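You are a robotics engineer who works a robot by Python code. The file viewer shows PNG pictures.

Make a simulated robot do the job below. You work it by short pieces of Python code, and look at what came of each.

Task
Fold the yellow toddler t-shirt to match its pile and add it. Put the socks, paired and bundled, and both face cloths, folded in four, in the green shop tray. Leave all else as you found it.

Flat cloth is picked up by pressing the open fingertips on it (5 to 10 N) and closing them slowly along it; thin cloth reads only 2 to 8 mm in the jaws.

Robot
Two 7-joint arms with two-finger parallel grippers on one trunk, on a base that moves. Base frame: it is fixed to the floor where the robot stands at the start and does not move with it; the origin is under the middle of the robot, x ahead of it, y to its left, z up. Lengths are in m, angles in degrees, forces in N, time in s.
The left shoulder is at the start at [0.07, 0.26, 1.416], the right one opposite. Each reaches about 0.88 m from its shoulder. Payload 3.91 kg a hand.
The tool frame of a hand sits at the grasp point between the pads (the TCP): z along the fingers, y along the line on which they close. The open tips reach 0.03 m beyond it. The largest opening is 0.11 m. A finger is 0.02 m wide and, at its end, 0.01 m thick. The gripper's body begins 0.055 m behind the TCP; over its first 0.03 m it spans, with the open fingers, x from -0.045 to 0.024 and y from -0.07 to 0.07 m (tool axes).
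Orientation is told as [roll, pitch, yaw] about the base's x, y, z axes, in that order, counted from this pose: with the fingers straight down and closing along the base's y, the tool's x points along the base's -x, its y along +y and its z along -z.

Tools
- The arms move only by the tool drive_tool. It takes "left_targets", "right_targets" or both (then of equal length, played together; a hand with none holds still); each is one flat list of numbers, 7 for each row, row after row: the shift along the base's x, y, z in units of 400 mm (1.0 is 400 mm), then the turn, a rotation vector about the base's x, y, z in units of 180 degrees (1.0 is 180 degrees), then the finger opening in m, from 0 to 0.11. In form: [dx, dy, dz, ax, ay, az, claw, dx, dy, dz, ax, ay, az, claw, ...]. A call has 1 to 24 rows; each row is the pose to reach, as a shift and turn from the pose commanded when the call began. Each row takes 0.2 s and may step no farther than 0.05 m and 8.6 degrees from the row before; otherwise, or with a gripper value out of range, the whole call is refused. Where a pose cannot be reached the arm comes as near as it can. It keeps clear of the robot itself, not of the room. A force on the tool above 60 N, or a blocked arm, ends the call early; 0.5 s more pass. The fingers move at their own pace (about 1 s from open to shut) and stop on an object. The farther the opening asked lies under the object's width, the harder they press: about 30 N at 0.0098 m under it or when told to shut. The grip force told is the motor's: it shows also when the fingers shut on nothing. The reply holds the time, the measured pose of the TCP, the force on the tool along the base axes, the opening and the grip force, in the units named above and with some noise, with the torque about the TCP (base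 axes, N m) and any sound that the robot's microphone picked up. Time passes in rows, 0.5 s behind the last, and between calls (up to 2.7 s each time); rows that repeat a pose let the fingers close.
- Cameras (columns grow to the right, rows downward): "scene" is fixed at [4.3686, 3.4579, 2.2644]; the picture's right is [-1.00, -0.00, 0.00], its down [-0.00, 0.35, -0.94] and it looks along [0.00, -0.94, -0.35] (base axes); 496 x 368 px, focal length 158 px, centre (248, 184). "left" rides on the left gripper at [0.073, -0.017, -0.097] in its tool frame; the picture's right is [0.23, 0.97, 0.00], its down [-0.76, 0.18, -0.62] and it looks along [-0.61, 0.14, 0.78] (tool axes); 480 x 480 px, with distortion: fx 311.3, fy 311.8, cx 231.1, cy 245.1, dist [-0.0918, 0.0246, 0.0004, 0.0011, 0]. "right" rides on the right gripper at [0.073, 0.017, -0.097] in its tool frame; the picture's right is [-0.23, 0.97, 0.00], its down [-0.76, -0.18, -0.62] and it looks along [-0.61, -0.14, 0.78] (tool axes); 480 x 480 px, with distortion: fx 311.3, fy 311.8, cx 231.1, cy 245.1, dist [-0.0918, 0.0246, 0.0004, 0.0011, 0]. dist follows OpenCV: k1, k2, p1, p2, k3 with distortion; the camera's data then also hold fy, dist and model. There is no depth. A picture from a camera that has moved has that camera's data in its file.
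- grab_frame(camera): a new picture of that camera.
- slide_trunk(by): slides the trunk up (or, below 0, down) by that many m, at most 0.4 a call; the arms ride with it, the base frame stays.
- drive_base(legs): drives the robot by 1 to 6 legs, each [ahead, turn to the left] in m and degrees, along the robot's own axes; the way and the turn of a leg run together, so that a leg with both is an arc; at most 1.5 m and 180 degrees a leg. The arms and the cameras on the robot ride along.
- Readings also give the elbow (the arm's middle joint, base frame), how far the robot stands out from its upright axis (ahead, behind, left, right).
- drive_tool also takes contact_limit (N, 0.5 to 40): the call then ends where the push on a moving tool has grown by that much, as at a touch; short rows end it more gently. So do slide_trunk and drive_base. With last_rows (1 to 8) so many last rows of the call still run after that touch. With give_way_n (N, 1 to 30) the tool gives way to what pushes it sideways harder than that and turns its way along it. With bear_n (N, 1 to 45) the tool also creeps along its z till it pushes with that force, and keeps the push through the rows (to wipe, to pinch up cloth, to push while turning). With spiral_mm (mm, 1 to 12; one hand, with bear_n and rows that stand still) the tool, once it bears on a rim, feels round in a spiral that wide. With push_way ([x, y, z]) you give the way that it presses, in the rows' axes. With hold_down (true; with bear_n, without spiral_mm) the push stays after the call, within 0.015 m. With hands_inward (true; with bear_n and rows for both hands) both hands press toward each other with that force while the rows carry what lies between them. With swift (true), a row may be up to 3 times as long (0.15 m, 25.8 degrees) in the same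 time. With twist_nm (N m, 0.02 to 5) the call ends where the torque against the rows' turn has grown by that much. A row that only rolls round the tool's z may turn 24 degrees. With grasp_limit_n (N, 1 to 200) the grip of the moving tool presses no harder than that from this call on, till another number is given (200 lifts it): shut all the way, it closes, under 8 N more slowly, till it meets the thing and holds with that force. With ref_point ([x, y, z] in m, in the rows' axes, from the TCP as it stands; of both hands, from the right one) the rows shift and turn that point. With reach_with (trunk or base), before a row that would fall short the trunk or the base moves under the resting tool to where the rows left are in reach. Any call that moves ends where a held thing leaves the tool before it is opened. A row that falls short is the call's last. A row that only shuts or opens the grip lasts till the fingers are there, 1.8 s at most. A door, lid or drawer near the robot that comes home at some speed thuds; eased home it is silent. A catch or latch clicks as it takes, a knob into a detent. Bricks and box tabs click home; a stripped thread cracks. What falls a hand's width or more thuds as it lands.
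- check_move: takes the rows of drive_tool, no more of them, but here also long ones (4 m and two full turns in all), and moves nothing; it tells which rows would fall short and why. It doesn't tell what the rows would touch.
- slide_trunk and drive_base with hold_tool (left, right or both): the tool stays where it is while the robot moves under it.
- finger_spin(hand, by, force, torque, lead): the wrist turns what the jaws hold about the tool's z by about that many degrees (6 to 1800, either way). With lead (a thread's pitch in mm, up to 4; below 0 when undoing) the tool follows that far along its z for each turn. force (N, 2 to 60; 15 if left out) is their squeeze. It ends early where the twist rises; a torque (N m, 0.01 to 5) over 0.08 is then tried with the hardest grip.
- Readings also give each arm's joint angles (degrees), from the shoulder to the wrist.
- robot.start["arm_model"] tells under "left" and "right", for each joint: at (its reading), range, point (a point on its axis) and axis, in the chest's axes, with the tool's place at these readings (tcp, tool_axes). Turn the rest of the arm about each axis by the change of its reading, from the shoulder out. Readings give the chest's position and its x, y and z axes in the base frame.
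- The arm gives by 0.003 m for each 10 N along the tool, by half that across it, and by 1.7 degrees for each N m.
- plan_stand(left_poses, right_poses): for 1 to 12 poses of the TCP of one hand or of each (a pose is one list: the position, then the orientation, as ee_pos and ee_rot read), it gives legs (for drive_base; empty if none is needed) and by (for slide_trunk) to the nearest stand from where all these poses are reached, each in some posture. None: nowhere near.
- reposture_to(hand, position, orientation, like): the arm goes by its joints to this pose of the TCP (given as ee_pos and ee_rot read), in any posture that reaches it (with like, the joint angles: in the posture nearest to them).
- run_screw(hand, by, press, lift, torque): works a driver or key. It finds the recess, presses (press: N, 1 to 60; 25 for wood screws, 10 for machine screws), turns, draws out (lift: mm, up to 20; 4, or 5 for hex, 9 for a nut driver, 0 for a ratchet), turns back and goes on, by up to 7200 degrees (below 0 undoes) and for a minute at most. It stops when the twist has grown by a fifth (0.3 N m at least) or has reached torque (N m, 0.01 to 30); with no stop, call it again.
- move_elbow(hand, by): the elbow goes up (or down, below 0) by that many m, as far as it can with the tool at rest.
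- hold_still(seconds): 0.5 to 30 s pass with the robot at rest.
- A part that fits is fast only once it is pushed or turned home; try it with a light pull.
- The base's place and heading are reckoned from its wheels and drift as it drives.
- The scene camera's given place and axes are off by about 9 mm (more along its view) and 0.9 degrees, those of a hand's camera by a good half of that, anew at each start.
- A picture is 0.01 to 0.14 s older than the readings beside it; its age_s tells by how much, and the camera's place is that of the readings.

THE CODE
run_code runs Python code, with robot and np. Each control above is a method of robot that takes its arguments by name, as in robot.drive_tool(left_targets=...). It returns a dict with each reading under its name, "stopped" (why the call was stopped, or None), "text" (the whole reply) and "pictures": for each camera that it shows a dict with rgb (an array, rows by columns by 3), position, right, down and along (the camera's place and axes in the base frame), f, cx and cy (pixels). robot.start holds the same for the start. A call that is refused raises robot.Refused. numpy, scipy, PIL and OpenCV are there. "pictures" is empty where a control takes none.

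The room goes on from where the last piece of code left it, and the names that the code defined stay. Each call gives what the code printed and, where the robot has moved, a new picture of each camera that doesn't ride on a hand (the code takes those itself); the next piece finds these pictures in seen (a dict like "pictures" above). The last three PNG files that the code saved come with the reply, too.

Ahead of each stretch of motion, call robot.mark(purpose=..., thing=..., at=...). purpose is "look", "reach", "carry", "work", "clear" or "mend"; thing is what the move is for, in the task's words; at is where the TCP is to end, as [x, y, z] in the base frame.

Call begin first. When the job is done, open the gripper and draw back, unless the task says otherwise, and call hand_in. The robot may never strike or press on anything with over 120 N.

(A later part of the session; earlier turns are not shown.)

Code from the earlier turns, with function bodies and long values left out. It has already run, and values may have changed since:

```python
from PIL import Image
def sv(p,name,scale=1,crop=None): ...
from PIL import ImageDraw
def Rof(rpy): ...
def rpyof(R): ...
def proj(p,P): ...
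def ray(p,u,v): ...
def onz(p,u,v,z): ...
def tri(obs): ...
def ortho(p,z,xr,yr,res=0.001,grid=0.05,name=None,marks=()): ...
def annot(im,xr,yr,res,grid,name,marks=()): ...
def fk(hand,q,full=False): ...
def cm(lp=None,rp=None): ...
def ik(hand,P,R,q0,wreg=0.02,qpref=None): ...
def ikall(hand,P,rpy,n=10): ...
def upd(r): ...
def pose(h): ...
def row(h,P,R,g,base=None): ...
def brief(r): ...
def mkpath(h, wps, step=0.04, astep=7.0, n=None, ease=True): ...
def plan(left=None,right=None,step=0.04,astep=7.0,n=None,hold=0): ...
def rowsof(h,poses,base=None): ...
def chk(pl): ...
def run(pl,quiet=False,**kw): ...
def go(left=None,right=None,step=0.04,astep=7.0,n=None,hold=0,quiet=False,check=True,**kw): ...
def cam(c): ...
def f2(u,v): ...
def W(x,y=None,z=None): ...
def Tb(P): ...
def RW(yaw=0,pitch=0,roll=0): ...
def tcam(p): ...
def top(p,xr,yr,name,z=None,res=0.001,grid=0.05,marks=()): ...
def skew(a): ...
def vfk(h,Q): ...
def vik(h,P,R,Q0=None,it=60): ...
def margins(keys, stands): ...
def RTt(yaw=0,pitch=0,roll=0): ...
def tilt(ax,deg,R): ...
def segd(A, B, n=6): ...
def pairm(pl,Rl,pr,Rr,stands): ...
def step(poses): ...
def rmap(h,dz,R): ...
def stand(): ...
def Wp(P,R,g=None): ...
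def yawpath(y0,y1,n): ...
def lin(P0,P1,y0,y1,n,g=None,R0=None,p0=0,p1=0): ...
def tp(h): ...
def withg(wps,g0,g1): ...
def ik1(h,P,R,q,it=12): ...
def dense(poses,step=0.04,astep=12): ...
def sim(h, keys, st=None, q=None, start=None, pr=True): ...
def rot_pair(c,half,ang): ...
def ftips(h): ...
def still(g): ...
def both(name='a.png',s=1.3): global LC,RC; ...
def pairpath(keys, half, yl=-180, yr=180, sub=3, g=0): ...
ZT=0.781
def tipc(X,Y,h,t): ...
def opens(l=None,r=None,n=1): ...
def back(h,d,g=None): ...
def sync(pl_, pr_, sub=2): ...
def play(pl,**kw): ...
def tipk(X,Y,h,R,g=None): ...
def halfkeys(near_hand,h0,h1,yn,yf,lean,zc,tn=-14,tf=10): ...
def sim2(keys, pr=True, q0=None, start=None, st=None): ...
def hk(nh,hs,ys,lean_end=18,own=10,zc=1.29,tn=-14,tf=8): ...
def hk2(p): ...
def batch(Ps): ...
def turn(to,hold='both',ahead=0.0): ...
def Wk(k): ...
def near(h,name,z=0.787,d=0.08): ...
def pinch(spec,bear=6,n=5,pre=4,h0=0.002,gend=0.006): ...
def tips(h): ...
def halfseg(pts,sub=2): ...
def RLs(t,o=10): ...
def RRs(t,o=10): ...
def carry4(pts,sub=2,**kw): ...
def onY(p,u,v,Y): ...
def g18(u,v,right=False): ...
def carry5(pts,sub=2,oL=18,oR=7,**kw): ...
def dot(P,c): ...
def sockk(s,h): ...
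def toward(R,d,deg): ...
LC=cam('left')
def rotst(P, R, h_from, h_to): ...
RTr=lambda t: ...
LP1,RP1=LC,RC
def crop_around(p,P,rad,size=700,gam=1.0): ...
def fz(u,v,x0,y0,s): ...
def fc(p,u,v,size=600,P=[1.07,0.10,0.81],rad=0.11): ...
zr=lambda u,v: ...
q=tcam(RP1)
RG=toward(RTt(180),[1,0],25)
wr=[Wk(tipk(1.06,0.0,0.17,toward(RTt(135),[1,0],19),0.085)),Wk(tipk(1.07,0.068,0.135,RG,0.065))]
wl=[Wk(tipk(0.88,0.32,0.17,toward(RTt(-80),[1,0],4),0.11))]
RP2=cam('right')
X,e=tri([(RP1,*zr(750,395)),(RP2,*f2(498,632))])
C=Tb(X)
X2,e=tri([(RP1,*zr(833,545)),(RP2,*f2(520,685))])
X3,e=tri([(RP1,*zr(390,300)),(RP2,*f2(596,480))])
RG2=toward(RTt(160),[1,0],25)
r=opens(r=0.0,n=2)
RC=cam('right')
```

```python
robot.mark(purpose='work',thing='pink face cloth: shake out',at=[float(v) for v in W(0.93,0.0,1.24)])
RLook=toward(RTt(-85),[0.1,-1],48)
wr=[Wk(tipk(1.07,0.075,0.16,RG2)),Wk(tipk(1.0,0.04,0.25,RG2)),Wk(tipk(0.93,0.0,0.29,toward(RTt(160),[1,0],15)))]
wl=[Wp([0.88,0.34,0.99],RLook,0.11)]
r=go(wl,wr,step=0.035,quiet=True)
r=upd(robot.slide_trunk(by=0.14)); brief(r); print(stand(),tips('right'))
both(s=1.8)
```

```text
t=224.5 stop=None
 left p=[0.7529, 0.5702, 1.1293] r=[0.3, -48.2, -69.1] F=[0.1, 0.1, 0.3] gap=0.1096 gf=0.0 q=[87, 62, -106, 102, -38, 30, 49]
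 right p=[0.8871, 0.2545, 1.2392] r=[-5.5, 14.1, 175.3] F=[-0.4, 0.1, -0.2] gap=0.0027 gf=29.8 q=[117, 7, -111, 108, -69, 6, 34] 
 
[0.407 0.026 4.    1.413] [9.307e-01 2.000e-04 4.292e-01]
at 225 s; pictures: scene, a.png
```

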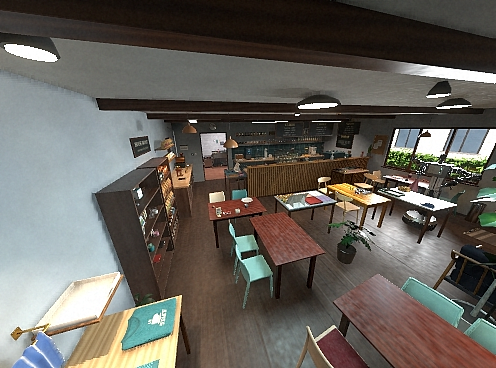

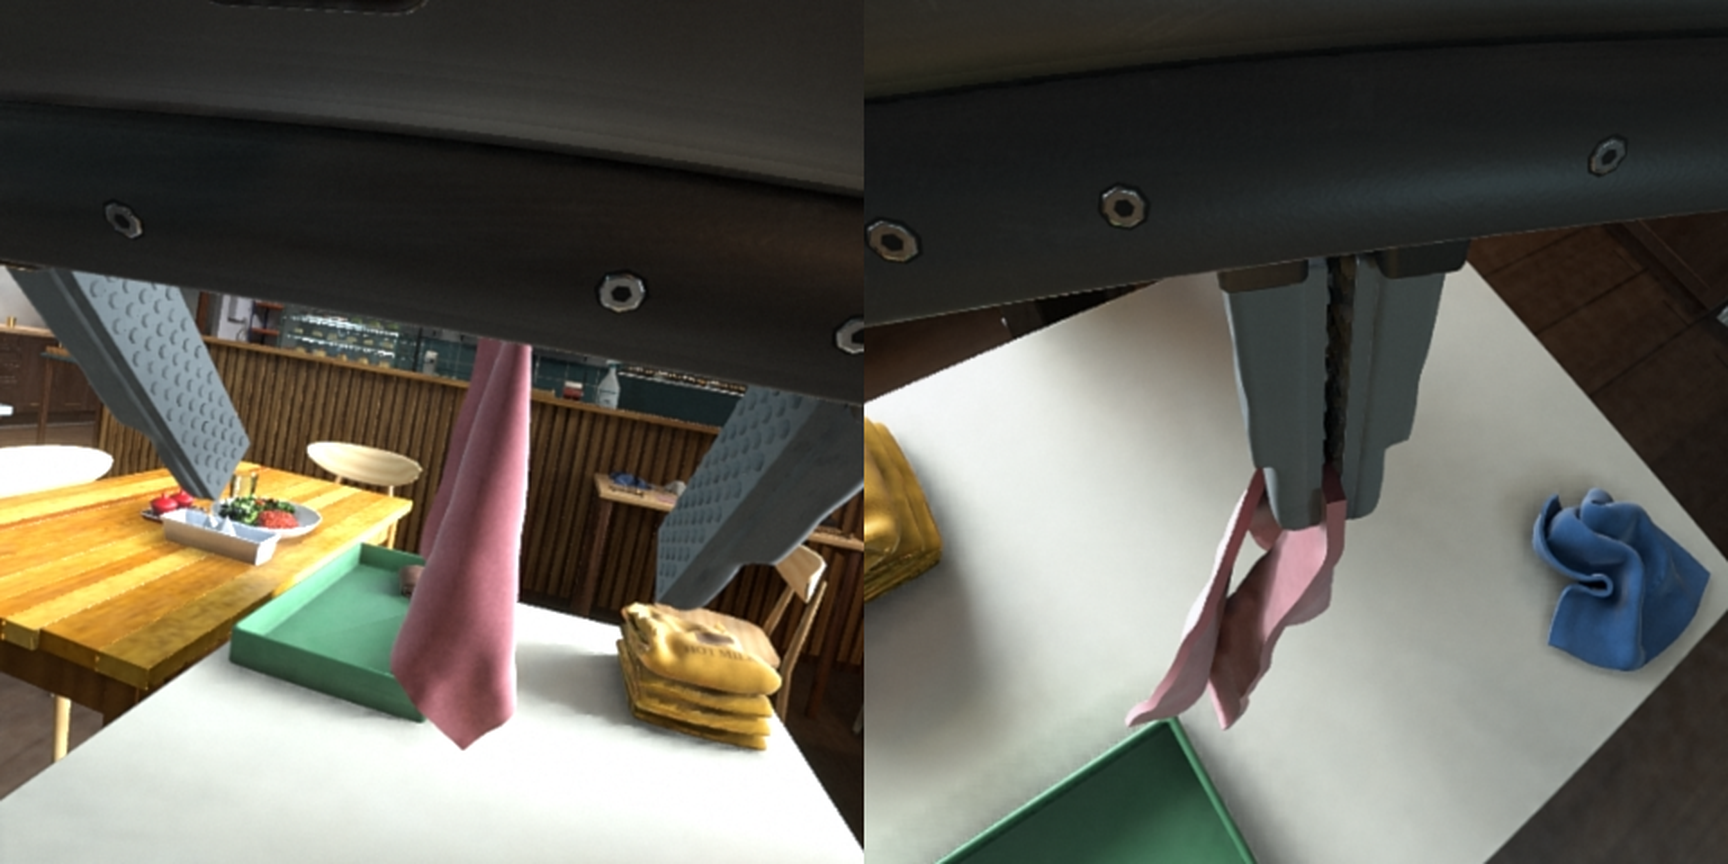

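```python
for nm,a,b in[('B',(392,668),(1226,727)),('D',(420,558),(1128,722)),('B/D',(392,668),(1128,722))]:
    X,e=tri([(LC,*g18(*a)),(RC,*g18(*b,True))]); print(nm,np.round(Tb(X),3),e)
print(np.round(onY(LC,*g18(465,748),0.005),3))
sv(np.rot90(LC['rgb'],2),'l.png',4,(190,180,320,430)); sv(np.rot90(RC['rgb'],2),'r.png',6,(130,240,300,420))
```

```text
B [ 0.985 -0.05   0.853] [array([0.5, 0.1]), array([0.4, 0.4])]
D [ 0.965 -0.093  0.959] [array([-10.4,  -0.9]), array([-12. , -13.2])]
B/D [ 0.969 -0.108  0.828] [array([-14.7,  -1. ]), array([-13.9, -14.2])]
[0.893 0.005 0.831]
at 225 s; pictures: l.png, r.png
```

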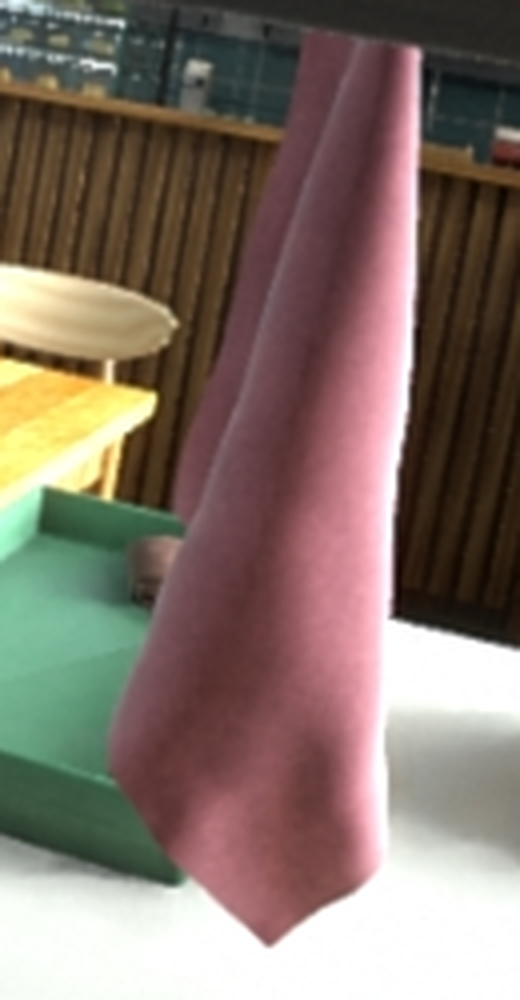

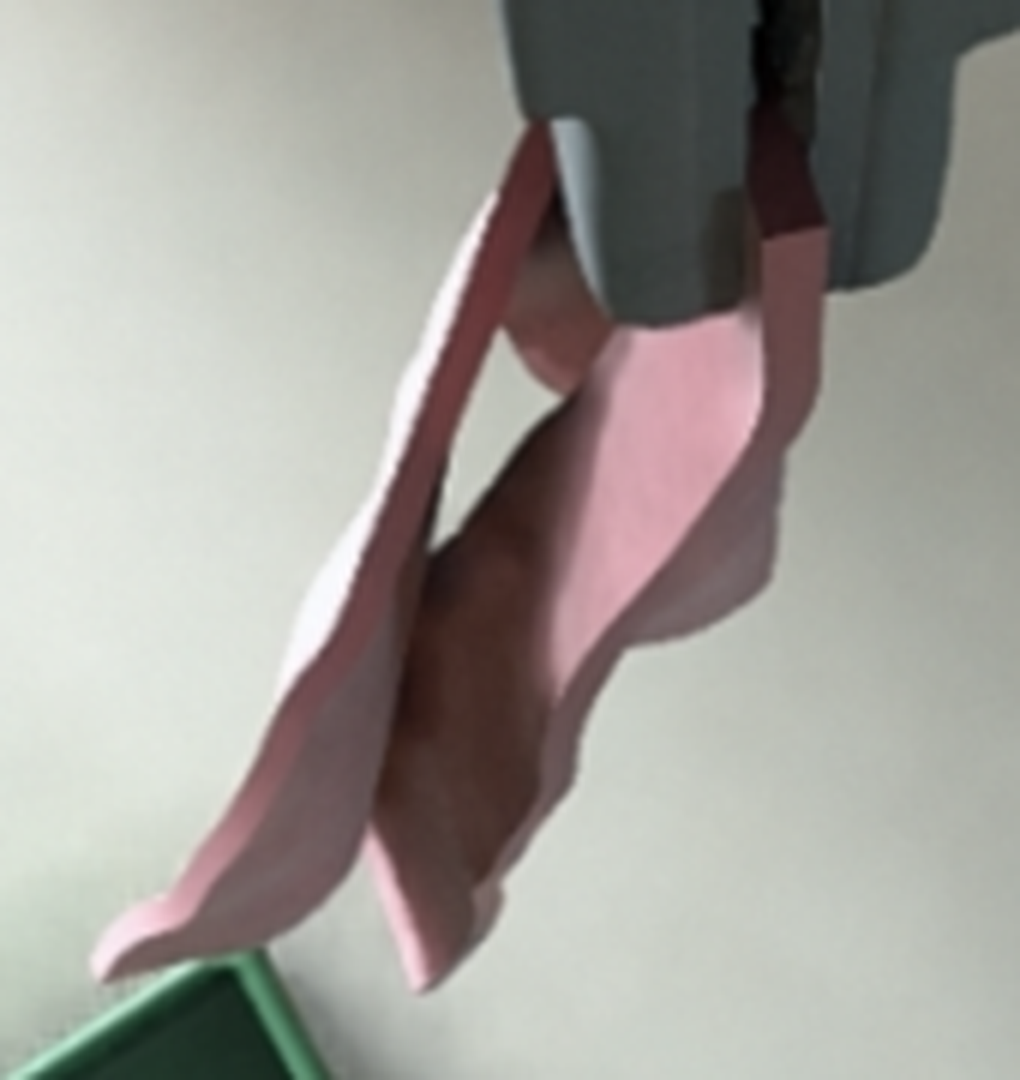

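```python
def mark_on(p,pts,name,s=3,crop=None):
    I=Image.fromarray(np.rot90(p['rgb'],2)).resize((480*s,480*s),Image.LANCZOS); D=ImageDraw.Draw(I)
    for P,c,t in pts:
        u,v=proj(p,W(P)); u=(479-u+.5)*s; v=(479-v+.5)*s; D.ellipse([u-3,v-3,u+3,v+3],fill=c)
        if t: D.text((u+5,v-5),t,fill=c)
    if crop: I=I.crop([c*s for c in crop])
    I.save(name)
q=tcam(RC); pts=[]
for uv,c in[((1226,727),'cyan'),((1128,722),'yellow')]:
    for z in(0.85,0.88,0.91,0.94,0.97,1.0):
        P=onz(q,*g18(*uv,True),z); pts.append((P,c,'%.2f'%z)); print(c,np.round(P,3),round(np.linalg.norm(P-[0.937,0,1.222]),3))
mark_on(LC,pts,'a.png',4,(150,180,330,430))
```

```text
cyan [ 0.986 -0.05   0.85 ] 0.379
cyan [ 0.984 -0.05   0.88 ] 0.349
cyan [ 0.983 -0.049  0.91 ] 0.319
cyan [ 0.981 -0.049  0.94 ] 0.29
cyan [ 0.979 -0.048  0.97 ] 0.26
cyan [ 0.978 -0.047  1.   ] 0.231
yellow [ 0.943 -0.114  0.85 ] 0.389
yellow [ 0.943 -0.109  0.88 ] 0.359
yellow [ 0.944 -0.105  0.91 ] 0.329
yellow [ 0.945 -0.1    0.94 ] 0.299
yellow [ 0.946 -0.096  0.97 ] 0.27
yellow [ 0.947 -0.092  1.   ] 0.24
at 225 s; pictures: a.png
```

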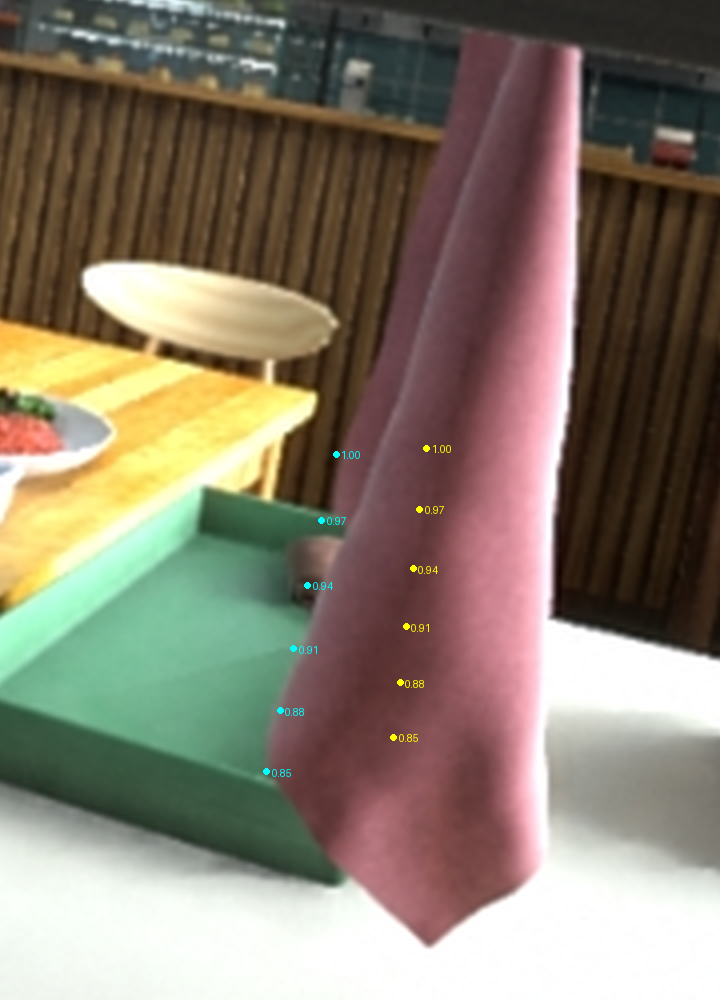

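```python
robot.mark(purpose='reach',thing='pink face cloth: second corner',at=[float(v) for v in W(0.91,0.05,0.97)])
RH=lambda t: toward(RTt(-90),[0,-1],t)
wr=[Wk(tipk(0.93-0.02*s,-0.03*s,0.43,toward(toward(RTt(160+135*s),[1,0],15*(1-s)),[0,1],8*s))) for s in np.linspace(0,1,6)[1:]]
wl=[Wp([0.90,0.22,1.01],RH(62),0.08)]
r=go(wl,wr,astep=7)
both(s=1.8)
```

```text
t=230.7 stop=None
 left p=[0.804, 0.4592, 1.0113] r=[0.1, -62.0, -74.1] F=[-0.1, -0.3, 0.4] gap=0.0796 gf=0.1 q=[65, 43, -103, 85, -20, 35, 43]
 right p=[0.884, 0.2178, 1.241] r=[3.6, 7.0, -48.8] F=[-0.1, 0.2, 0.1] gap=0.0027 gf=30.0 q=[122, 15, -122, 108, -51, 22, -107] 
 left joints allow a turn about the tool's z of: [240.0, -150.0] | right joints allow a turn about the tool's z of: [280.0, -70.0]
at 232 s; pictures: scene, a.png
```

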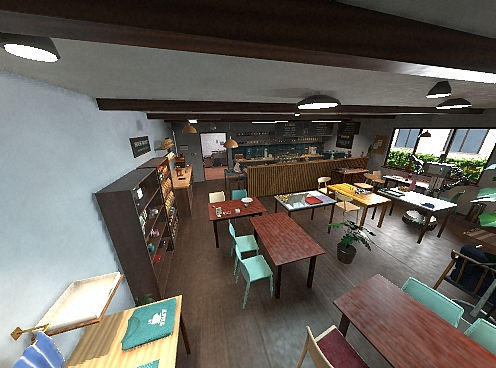

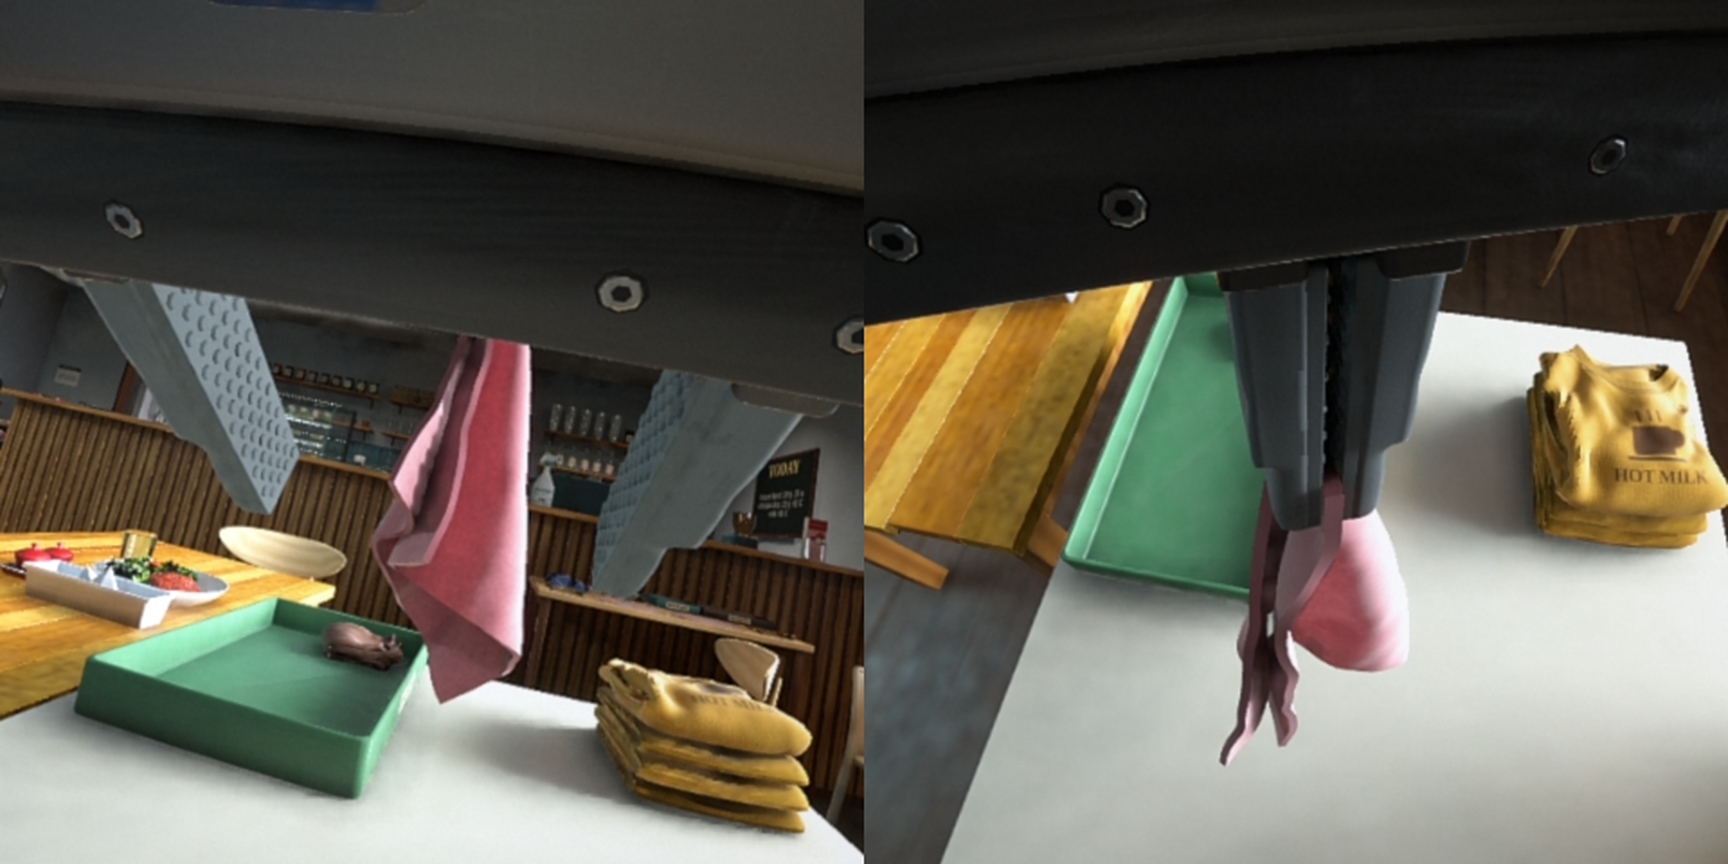

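```python
for nm,a,b in[('B',(428,560),(1283,744)),('B2',(388,567),(1283,744)),('D',(390,480),(1224,764))]:
    X,e=tri([(LC,*g18(*a)),(RC,*g18(*b,True))]); print(nm,np.round(Tb(X),3),e)
q=tcam(RC); pts=[]
for uv,c in[((1283,744),'cyan'),((1224,764),'yellow')]:
    for z in(0.91,0.94,0.97,1.0,1.03):
        P=onz(q,*g18(*uv,True),z); pts.append((P,c,'%.2f'%z)); print(c,np.round(P,3),round(np.linalg.norm(P-tips('right')-[0,0,ZT+0.01]),3))
mark_on(LC,pts,'a.png',6,(180,180,310,400)); sv(np.rot90(RC['rgb'],2),'r.png',6,(170,250,320,440))
```

```text
B [0.922 0.03  0.968] [array([1.2, 0.3]), array([-1.1, -0.1])]
B2 [0.932 0.032 0.96 ] [array([-8.6, -2.4]), array([7.9, 0.2])]
D [0.948 0.045 1.006] [array([0.9, 0.4]), array([-0.9,  0. ])]
cyan [0.928 0.031 0.91 ] 0.318
cyan [0.925 0.03  0.94 ] 0.288
cyan [0.923 0.03  0.97 ] 0.259
cyan [0.921 0.03  1.   ] 0.23
cyan [0.918 0.029 1.03 ] 0.201
yellow [0.965 0.051 0.91 ] 0.326
yellow [0.96 0.05 0.94] 0.297
yellow [0.955 0.048 0.97 ] 0.267
yellow [0.95  0.046 1.   ] 0.238
yellow [0.945 0.044 1.03 ] 0.208
at 232 s; pictures: a.png, r.png
```

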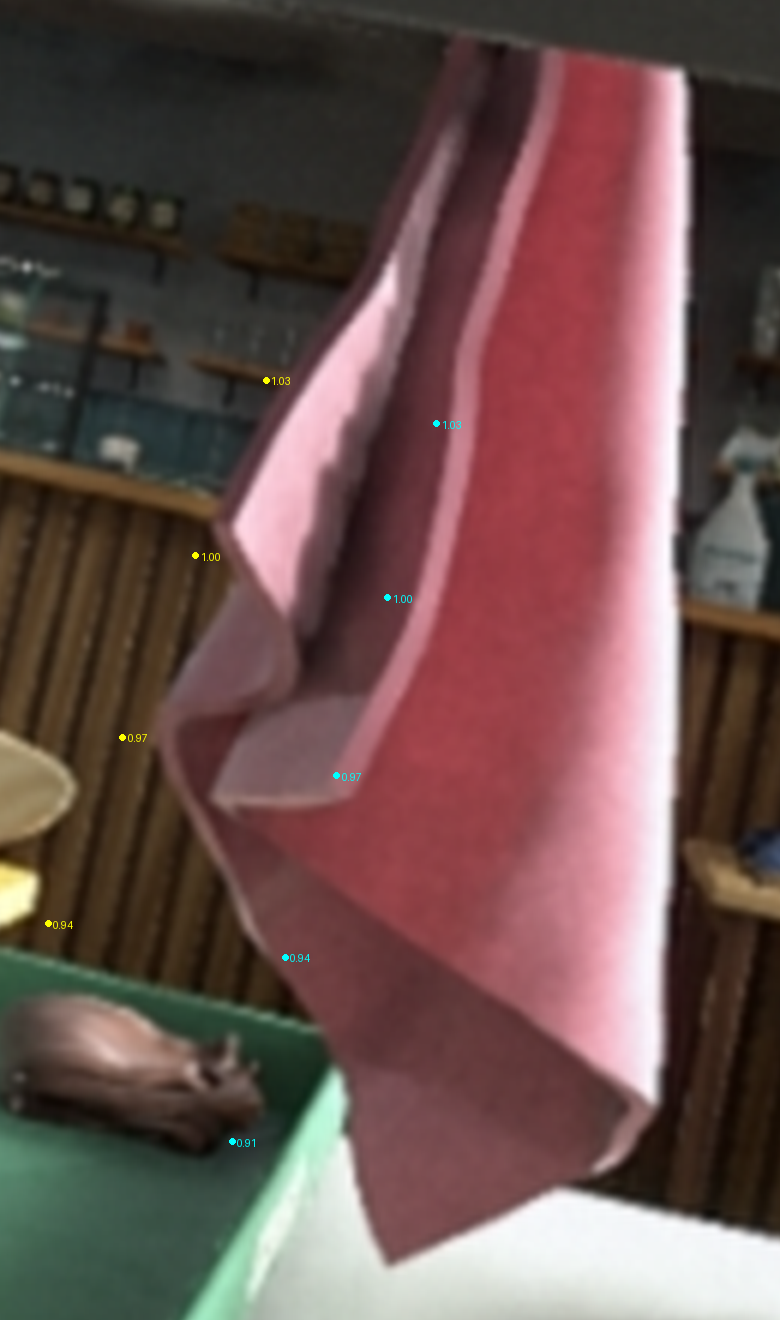

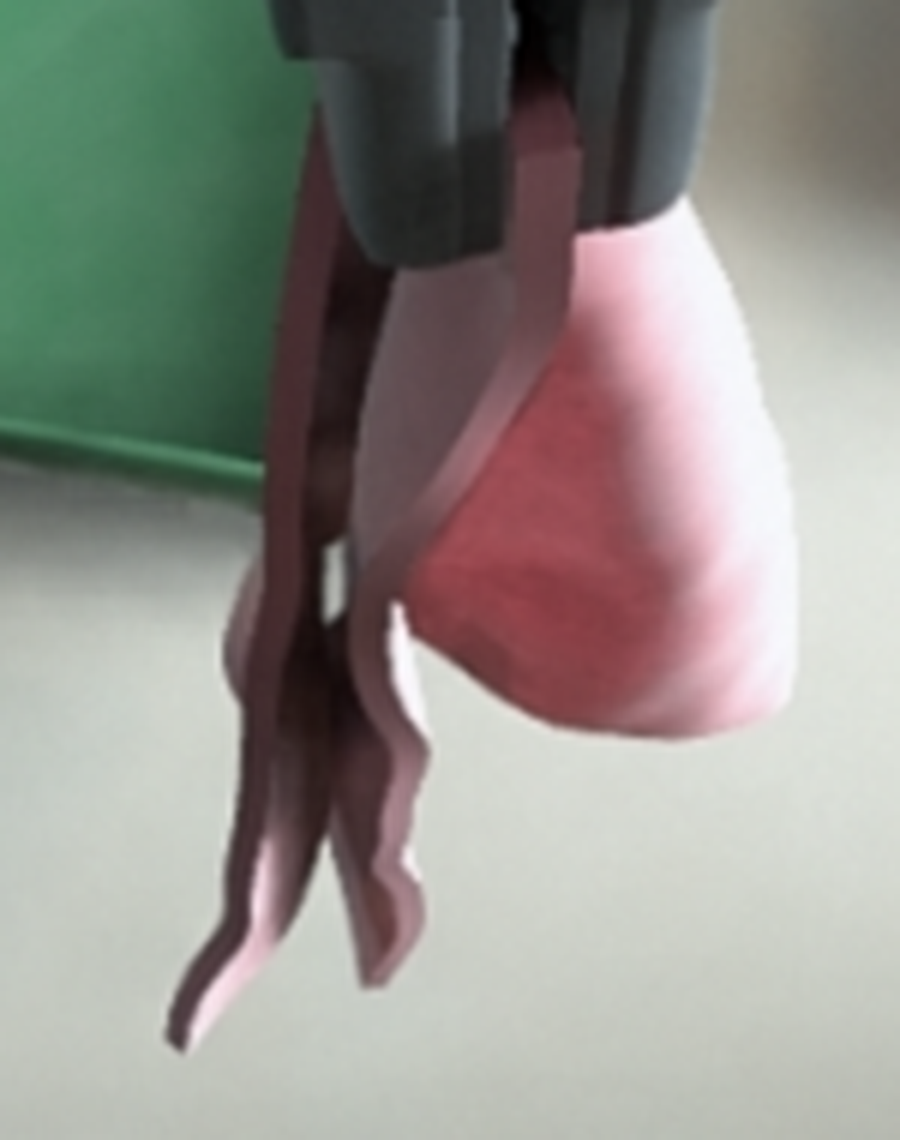

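```python
r=go([Wk(tipk(0.908,0.12,0.205,RH(74),0.045)),Wk(tipk(0.912,0.055,0.203,RH(80),0.034))],None,step=0.03,quiet=True)
both(s=1.8); print(tips('left'))
```

```text
[0.9119 0.0546 0.2024]
at 236 s; pictures: scene, a.png
```

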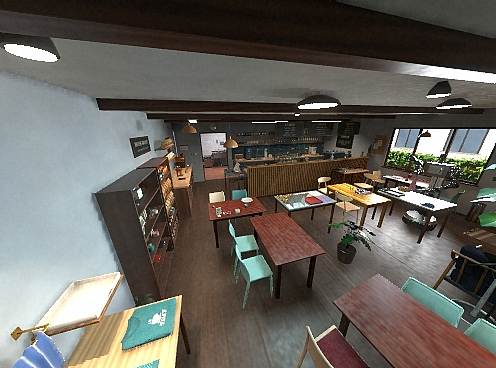

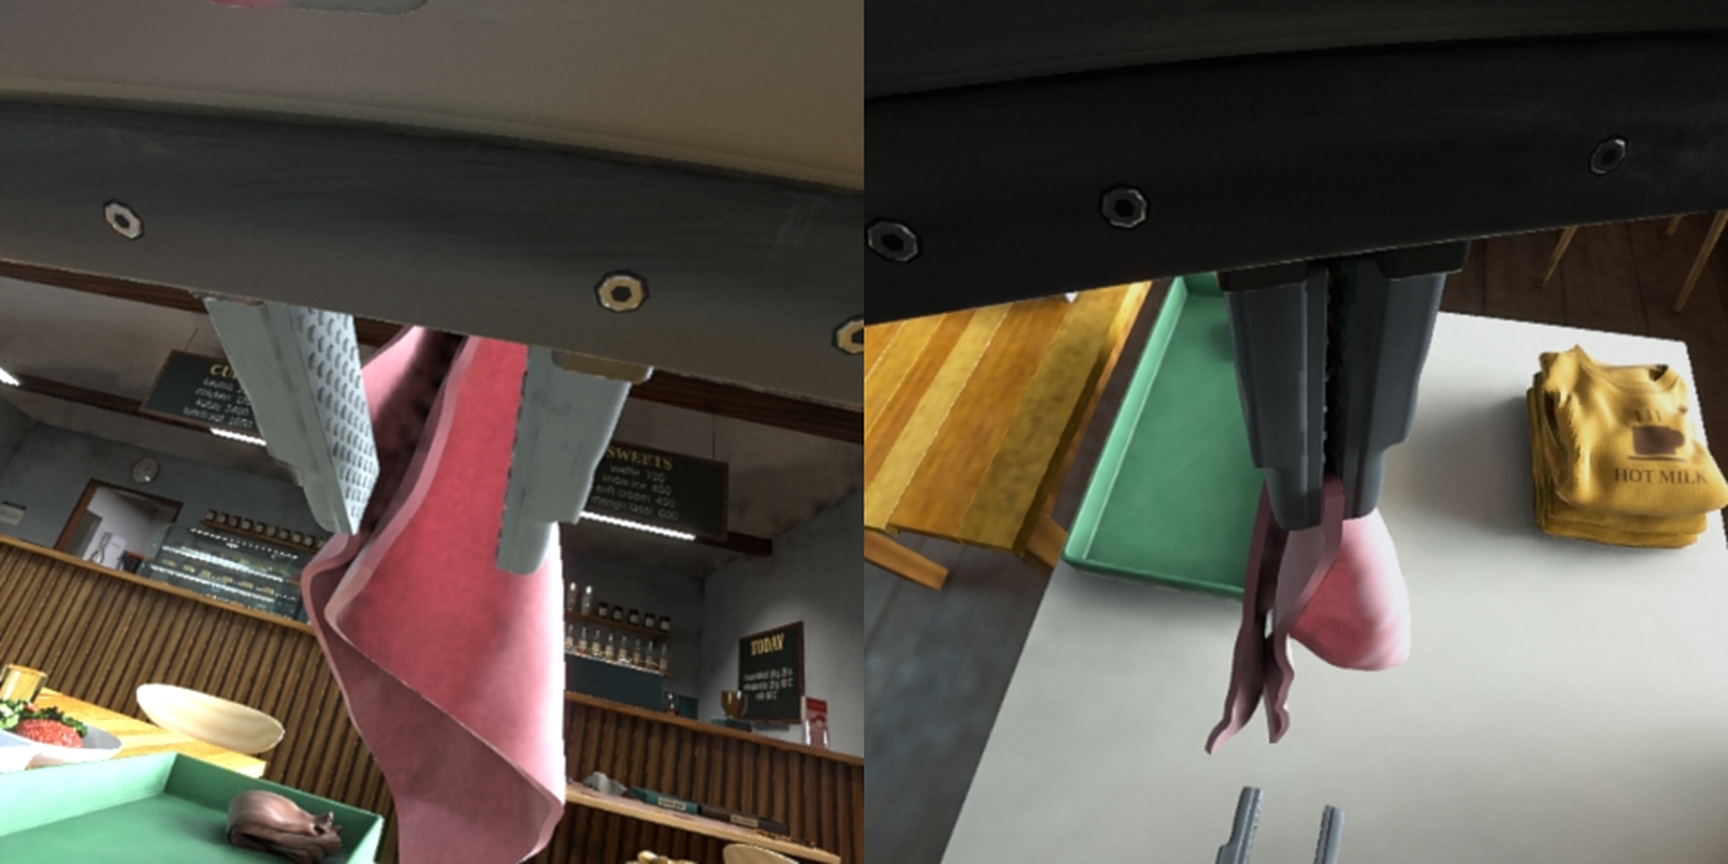

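```python
X,e=tri([(LC,*g18(328,606)),(RC,*g18(1274,742,True))]); B_=Tb(X); print(np.round(B_,3),e)
q=tcam(RC)
print('far finger inner',np.round(onz(q,*g18(1260,789,True),0.993),3),'near inner',np.round(onz(q,*g18(1324,806,True),0.993),3),np.round(ftips('left'),3))
top(RC,(0.87,0.99),(-0.03,0.09),'r.png',res=0.00015,z=0.978,grid=0.01,marks=ftips('left'))
```

```text
[0.935 0.032 0.953] [array([-8.9, -3.4]), array([ 4.3, -0.3])]
far finger inner [0.929 0.054 0.993] near inner [0.893 0.055 0.993] [[0.895 0.053 0.993]
 [0.929 0.053 0.993]
 [0.895 0.056 0.974]
 [0.929 0.056 0.974]]
at 236 s; pictures: r.png
```

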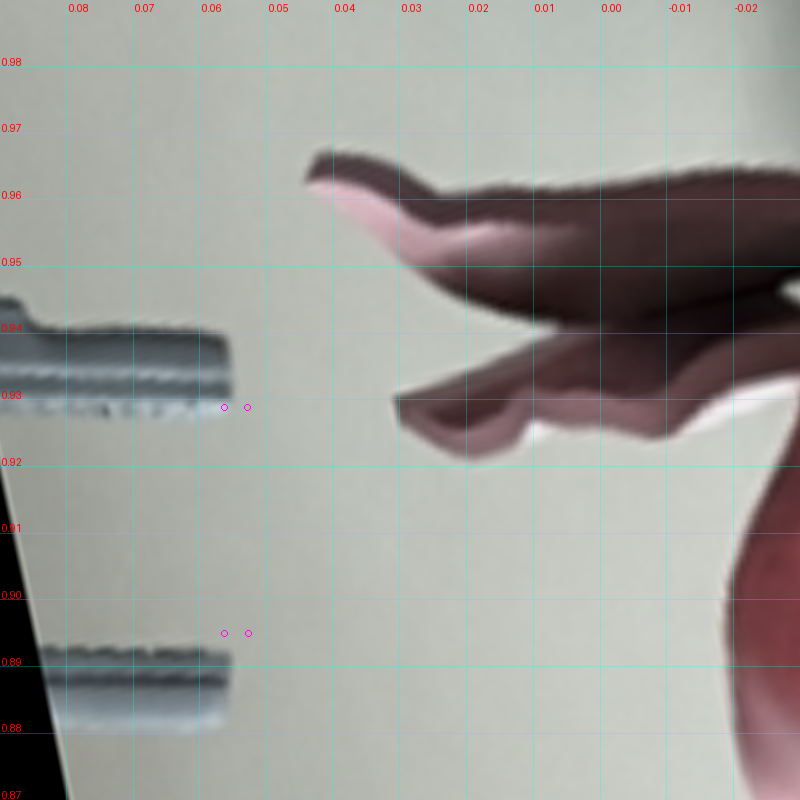

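```python
r=go([Wk(tipk(0.9205,0.042,0.201,RH(80),0.034)),Wk(tipk(0.9205,0.011,0.198,RH(80),0.034))],None,step=0.012,quiet=True)
both('b.png',s=1.5)
r=opens(l=0.0,n=2); brief(r)
both(s=1.8)
```

```text
t=239.4 stop=None
 left p=[0.8732, 0.2927, 0.9843] r=[-0.2, -79.9, -73.7] F=[0.3, 0.3, 0.2] gap=0.0024 gf=30.0 q=[52, 21, -94, 66, -8, 41, 45]
 right p=[0.884, 0.2176, 1.2411] r=[3.6, 7.0, -49.0] F=[-0.1, 0.0, 0.0] gap=0.0027 gf=29.4 q=[122, 15, -122, 108, -51, 22, -107] 
 left joints allow a turn about the tool's z of: [260.0, -180.0]
at 240 s; pictures: scene, b.png, a.png
```

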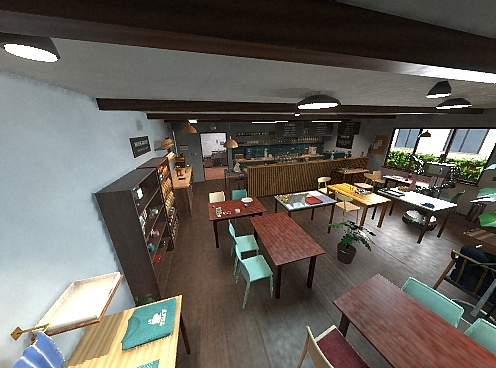

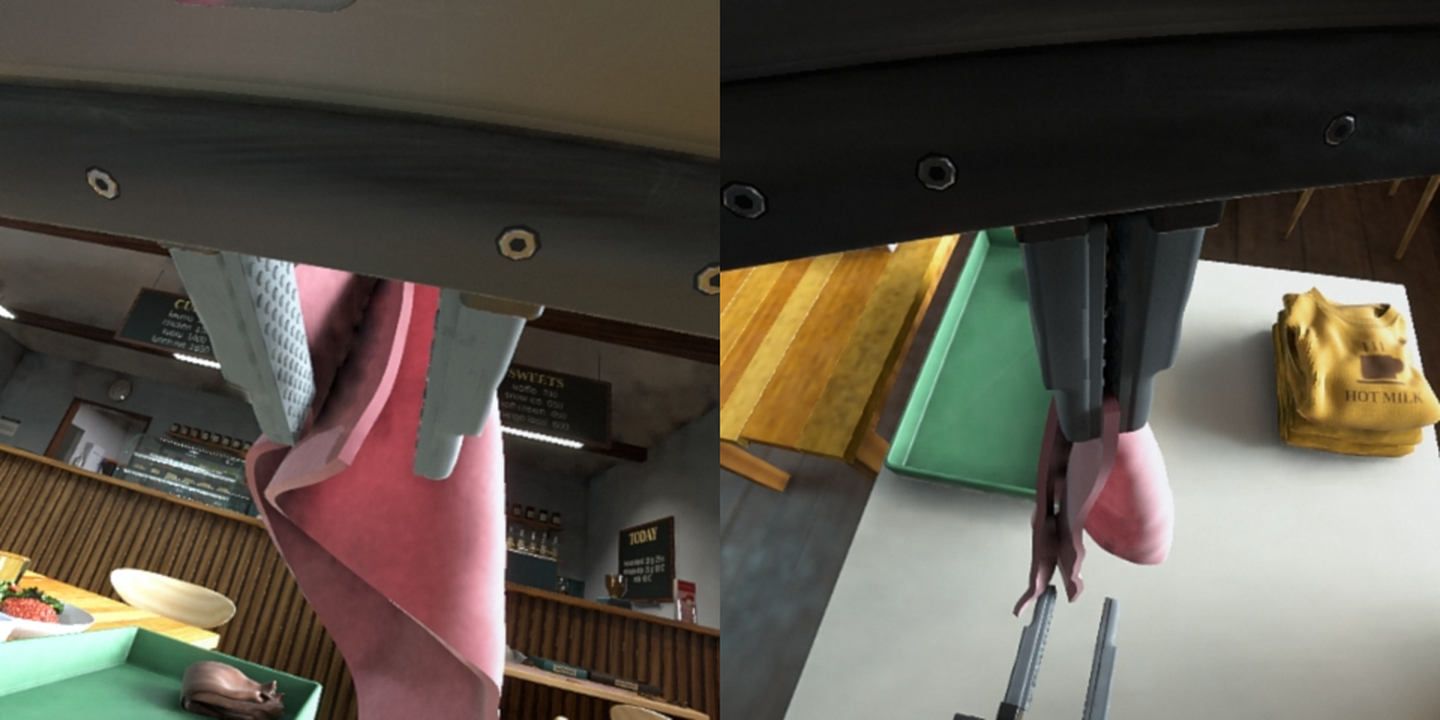

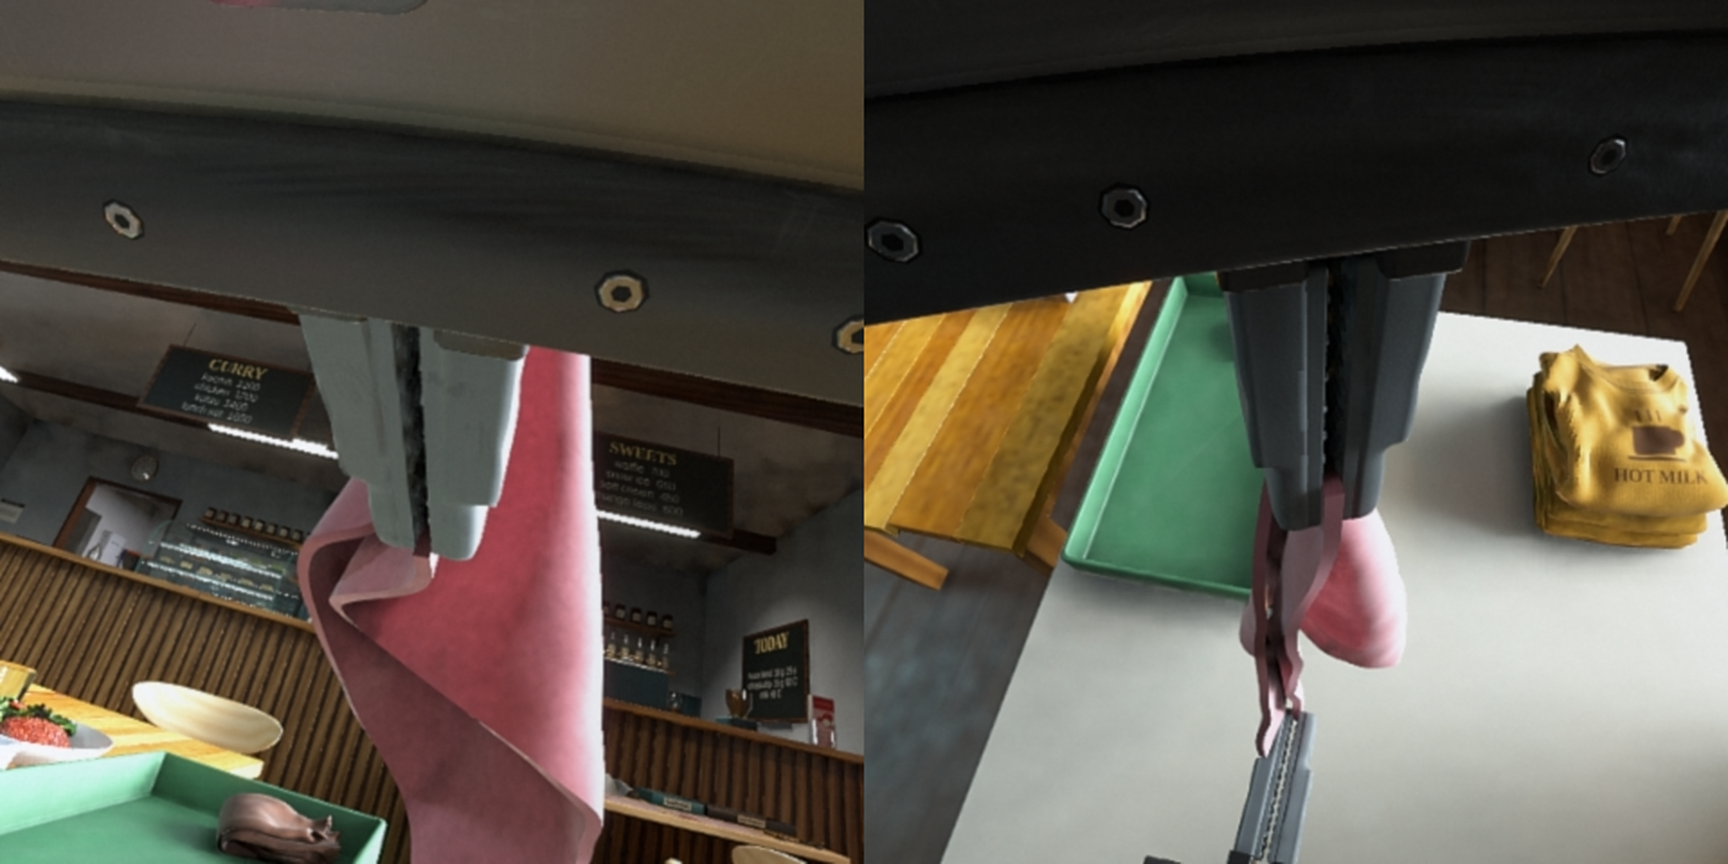

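```python
robot.mark(purpose='work',thing='pink face cloth: spread it',at=[float(v) for v in W(0.91,0.16,1.15)])
kl=[];kr=[]
for ph,hB,yc,tL,yw in[(70,0.212,-0.003,72,291),(58,0.237,0.005,60,286),(44,0.268,0.015,46,281),(30,0.297,0.025,32,277),(15,0.322,0.035,18,273),(0,0.34,0.04,6,270)]:
    d=0.232; c,s=np.cos(np.radians(ph)),np.sin(np.radians(ph))
    kl.append(tipk(0.915,yc+d*c/2,hB,RH(tL))); kr.append(tipk(0.912,yc-d*c/2,hB+d*s,toward(RTt(yw),[0,1],6)))
play(sync(kl,kr,2))
both(s=1.8)
```

```text
t=243.3 stop=None
 left p=[0.8366, 0.4048, 1.1509] r=[-0.3, -5.9, -73.9] F=[0.2, -2.9, -0.4] gap=0.0024 gf=30.2 q=[102, 16, -109, 99, -67, 10, 79]
 right p=[0.8987, 0.1748, 1.1509] r=[0.2, 6.4, -74.1] F=[-1.2, 2.4, 0.1] gap=0.0027 gf=29.9 q=[112, 19, -126, 110, -51, 10, -88] 
 left joints allow a turn about the tool's z of: [260.0, -90.0] | right joints allow a turn about the tool's z of: [260.0, -90.0]
at 244 s; pictures: scene, a.png
```

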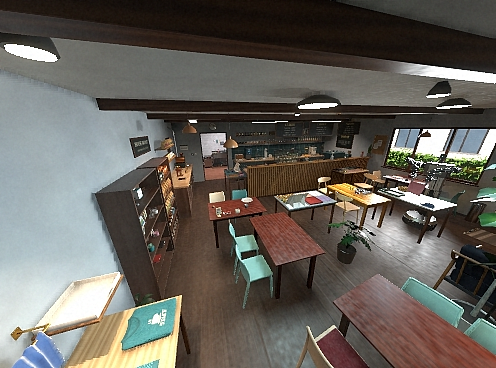

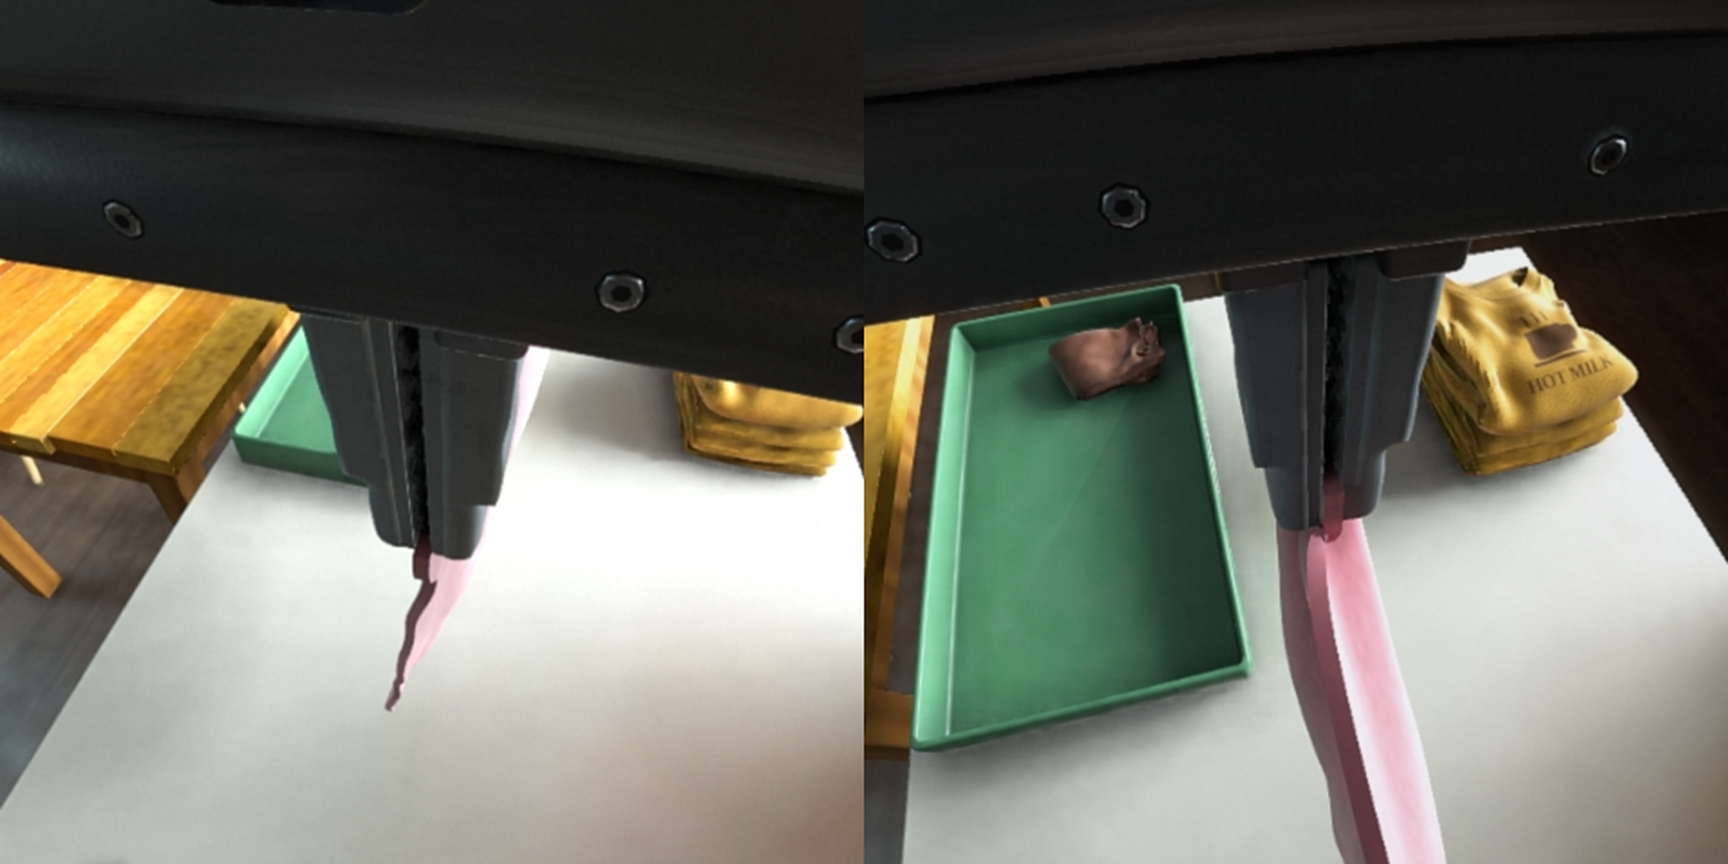

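```python
def fold1keys(c,th,half,pts,ftl=10,ftr=0):
    e=np.array([np.cos(np.radians(th)),np.sin(np.radians(th))]); n=np.array([-e[1],e[0]]); kl=[];kr=[]
    for s,h,ln in pts:
        a=np.array(c)+half*e+s*n; b=np.array(c)-half*e+s*n
        kl.append(tipk(*a,h,toward(toward(RTt(th-180),e,ftl),-n,ln))); kr.append(tipk(*b,h,toward(toward(RTt(th+180),e,ftr),-n,ln)))
    return kl,kr
PTS=[(0.13,0.28,0),(0.10,0.235,0),(0.035,0.19,3),(-0.06,0.125,10),(-0.02,0.095,16),(0.02,0.055,22),(0.052,0.018,26)]
st=stand()
for c,th,zc in[((0.885,0.05),24,1.33),((0.885,0.03),24,1.35),((0.885,0.03),30,1.35),((0.90,0.03),30,1.33),((0.87,0.02),34,1.35)]:
    kl,kr=fold1keys(c,th,0.113,PTS); S_=[st[0],st[1],st[2],zc]
    k0l,k0r=fold1keys(c,th,0.113,[(0.13,0.34,0)])
    print(c,th,zc); sim2([(k0l[0][0],k0l[0][1],k0r[0][0],k0r[0][1],None)]+[(a[0],a[1],b[0],b[1],S_) for a,b in zip(kl,kr)])
```

```text
(0.885, 0.05) 24 1.33
20/5 6/2 0.18 | 22/5 6/2 0.19 | 22/5 8/2 0.19 | 24/5 12/2 0.19 | 16/2 17/2 0.19 | 22/2 11/2 0.19 | 33/2 1/2 0.19 | 35/3 -9/2 0.18
(0.885, 0.03) 24 1.35
20/5 8/2 0.18 | 22/5 8/2 0.19 | 23/5 9/2 0.19 | 22/2 14/2 0.19 | 13/2 19/2 0.19 | 19/2 13/5 0.19 | 30/2 3/2 0.19 | 36/3 -9/2 0.18
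(0.885, 0.03) 30 1.35
20/5 9/2 0.19 | 22/5 9/2 0.19 | 22/5 11/2 0.19 | 23/2 15/2 0.19 | 14/2 19/3 0.19 | 20/2 13/5 0.19 | 30/2 5/2 0.19 | 35/3 -9/2 0.19
(0.9, 0.03) 30 1.33
20/5 11/2 0.19 | 21/5 11/2 0.19 | 22/5 13/2 0.19 | 23/2 17/2 0.19 | 13/2 19/3 0.19 | 19/2 14/5 0.19 | 30/2 5/2 0.19 | 35/3 -9/2 0.19
(0.87, 0.02) 34 1.35
20/5 10/2 0.19 | 22/5 10/2 0.19 | 22/5 12/2 0.19 | 22/2 16/2 0.19 | 14/2 18/3 0.19 | 20/2 13/5 0.19 | 30/2 6/2 0.19 | 33/3 0/2 0.19
at 244 s; pictures: none, as the robot has not moved
```

```python
CP,THP,HALF=(0.875,0.0),34,0.113
kl,kr=fold1keys(CP,THP,HALF,PTS); k0l,k0r=fold1keys(CP,THP,HALF,[(0.13,0.34,0)])
S_=[st[0],st[1],st[2],1.353]
sim2([(k0l[0][0],k0l[0][1],k0r[0][0],k0r[0][1],None)]+[(a[0],a[1],b[0],b[1],S_) for a,b in zip(kl,kr)])
robot.mark(purpose='work',thing='pink face cloth: first fold',at=[float(v) for v in W(0.94,0.106,0.825)])
def swing(c0,th0,c1,th1,half,h,n=5):
    al=[];ar=[]
    for s in np.linspace(0,1,n+1)[1:]:
        a,b=fold1keys(np.array(c0)*(1-s)+np.array(c1)*s,th0+(th1-th0)*s,half,[(0,h,0)],ftl=10*s); al+=a; ar+=b
    return al,ar
nP=np.array([-np.sin(np.radians(THP)),np.cos(np.radians(THP))]); eP=np.array([nP[1],-nP[0]])
al,ar=swing((0.913,0.04),90,np.array(CP)+0.13*nP,THP,HALF,0.34)
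play(sync(al,ar,2),quiet=True)
r=upd(robot.slide_trunk(by=-0.06)); print(tips('left'),tips('right'))
play(sync(kl[1:4],kr[1:4],4))
both(s=1.8); top(LC,(0.65,1.1),(-0.2,0.25),'l.png',res=0.0006,z=0.786);top(RC,(0.65,1.1),(-0.2,0.25),'r.png',res=0.0006,z=0.786)
```

```text
20/5 13/2 0.19 | 22/5 13/2 0.19 | 22/5 14/2 0.19 | 19/2 16/4 0.19 | 10/2 18/3 0.19 | 16/2 13/5 0.19 | 27/2 8/5 0.19 | 34/3 3/2 0.19
[0.8955 0.1718 0.2805] [0.7079 0.045  0.2812]
t=252.9 stop=None
 left p=[0.9522, 0.2884, 0.9347] r=[10.0, 10.1, -128.4] F=[0.2, -1.1, -0.3] gap=0.0024 gf=30.2 q=[83, -12, -119, 59, -56, -4, 16]
 right p=[0.8101, 0.1192, 0.9349] r=[9.9, 0.3, -130.3] F=[-0.1, 0.3, 0.3] gap=0.0027 gf=30.1 q=[90, 9, -129, 117, -64, -20, -14] 
 left joints allow a turn about the tool's z of: [210.0, -240.0] | right joints allow a turn about the tool's z of: [190.0, -160.0]
at 253 s; pictures: scene, a.png, l.png, r.png
```

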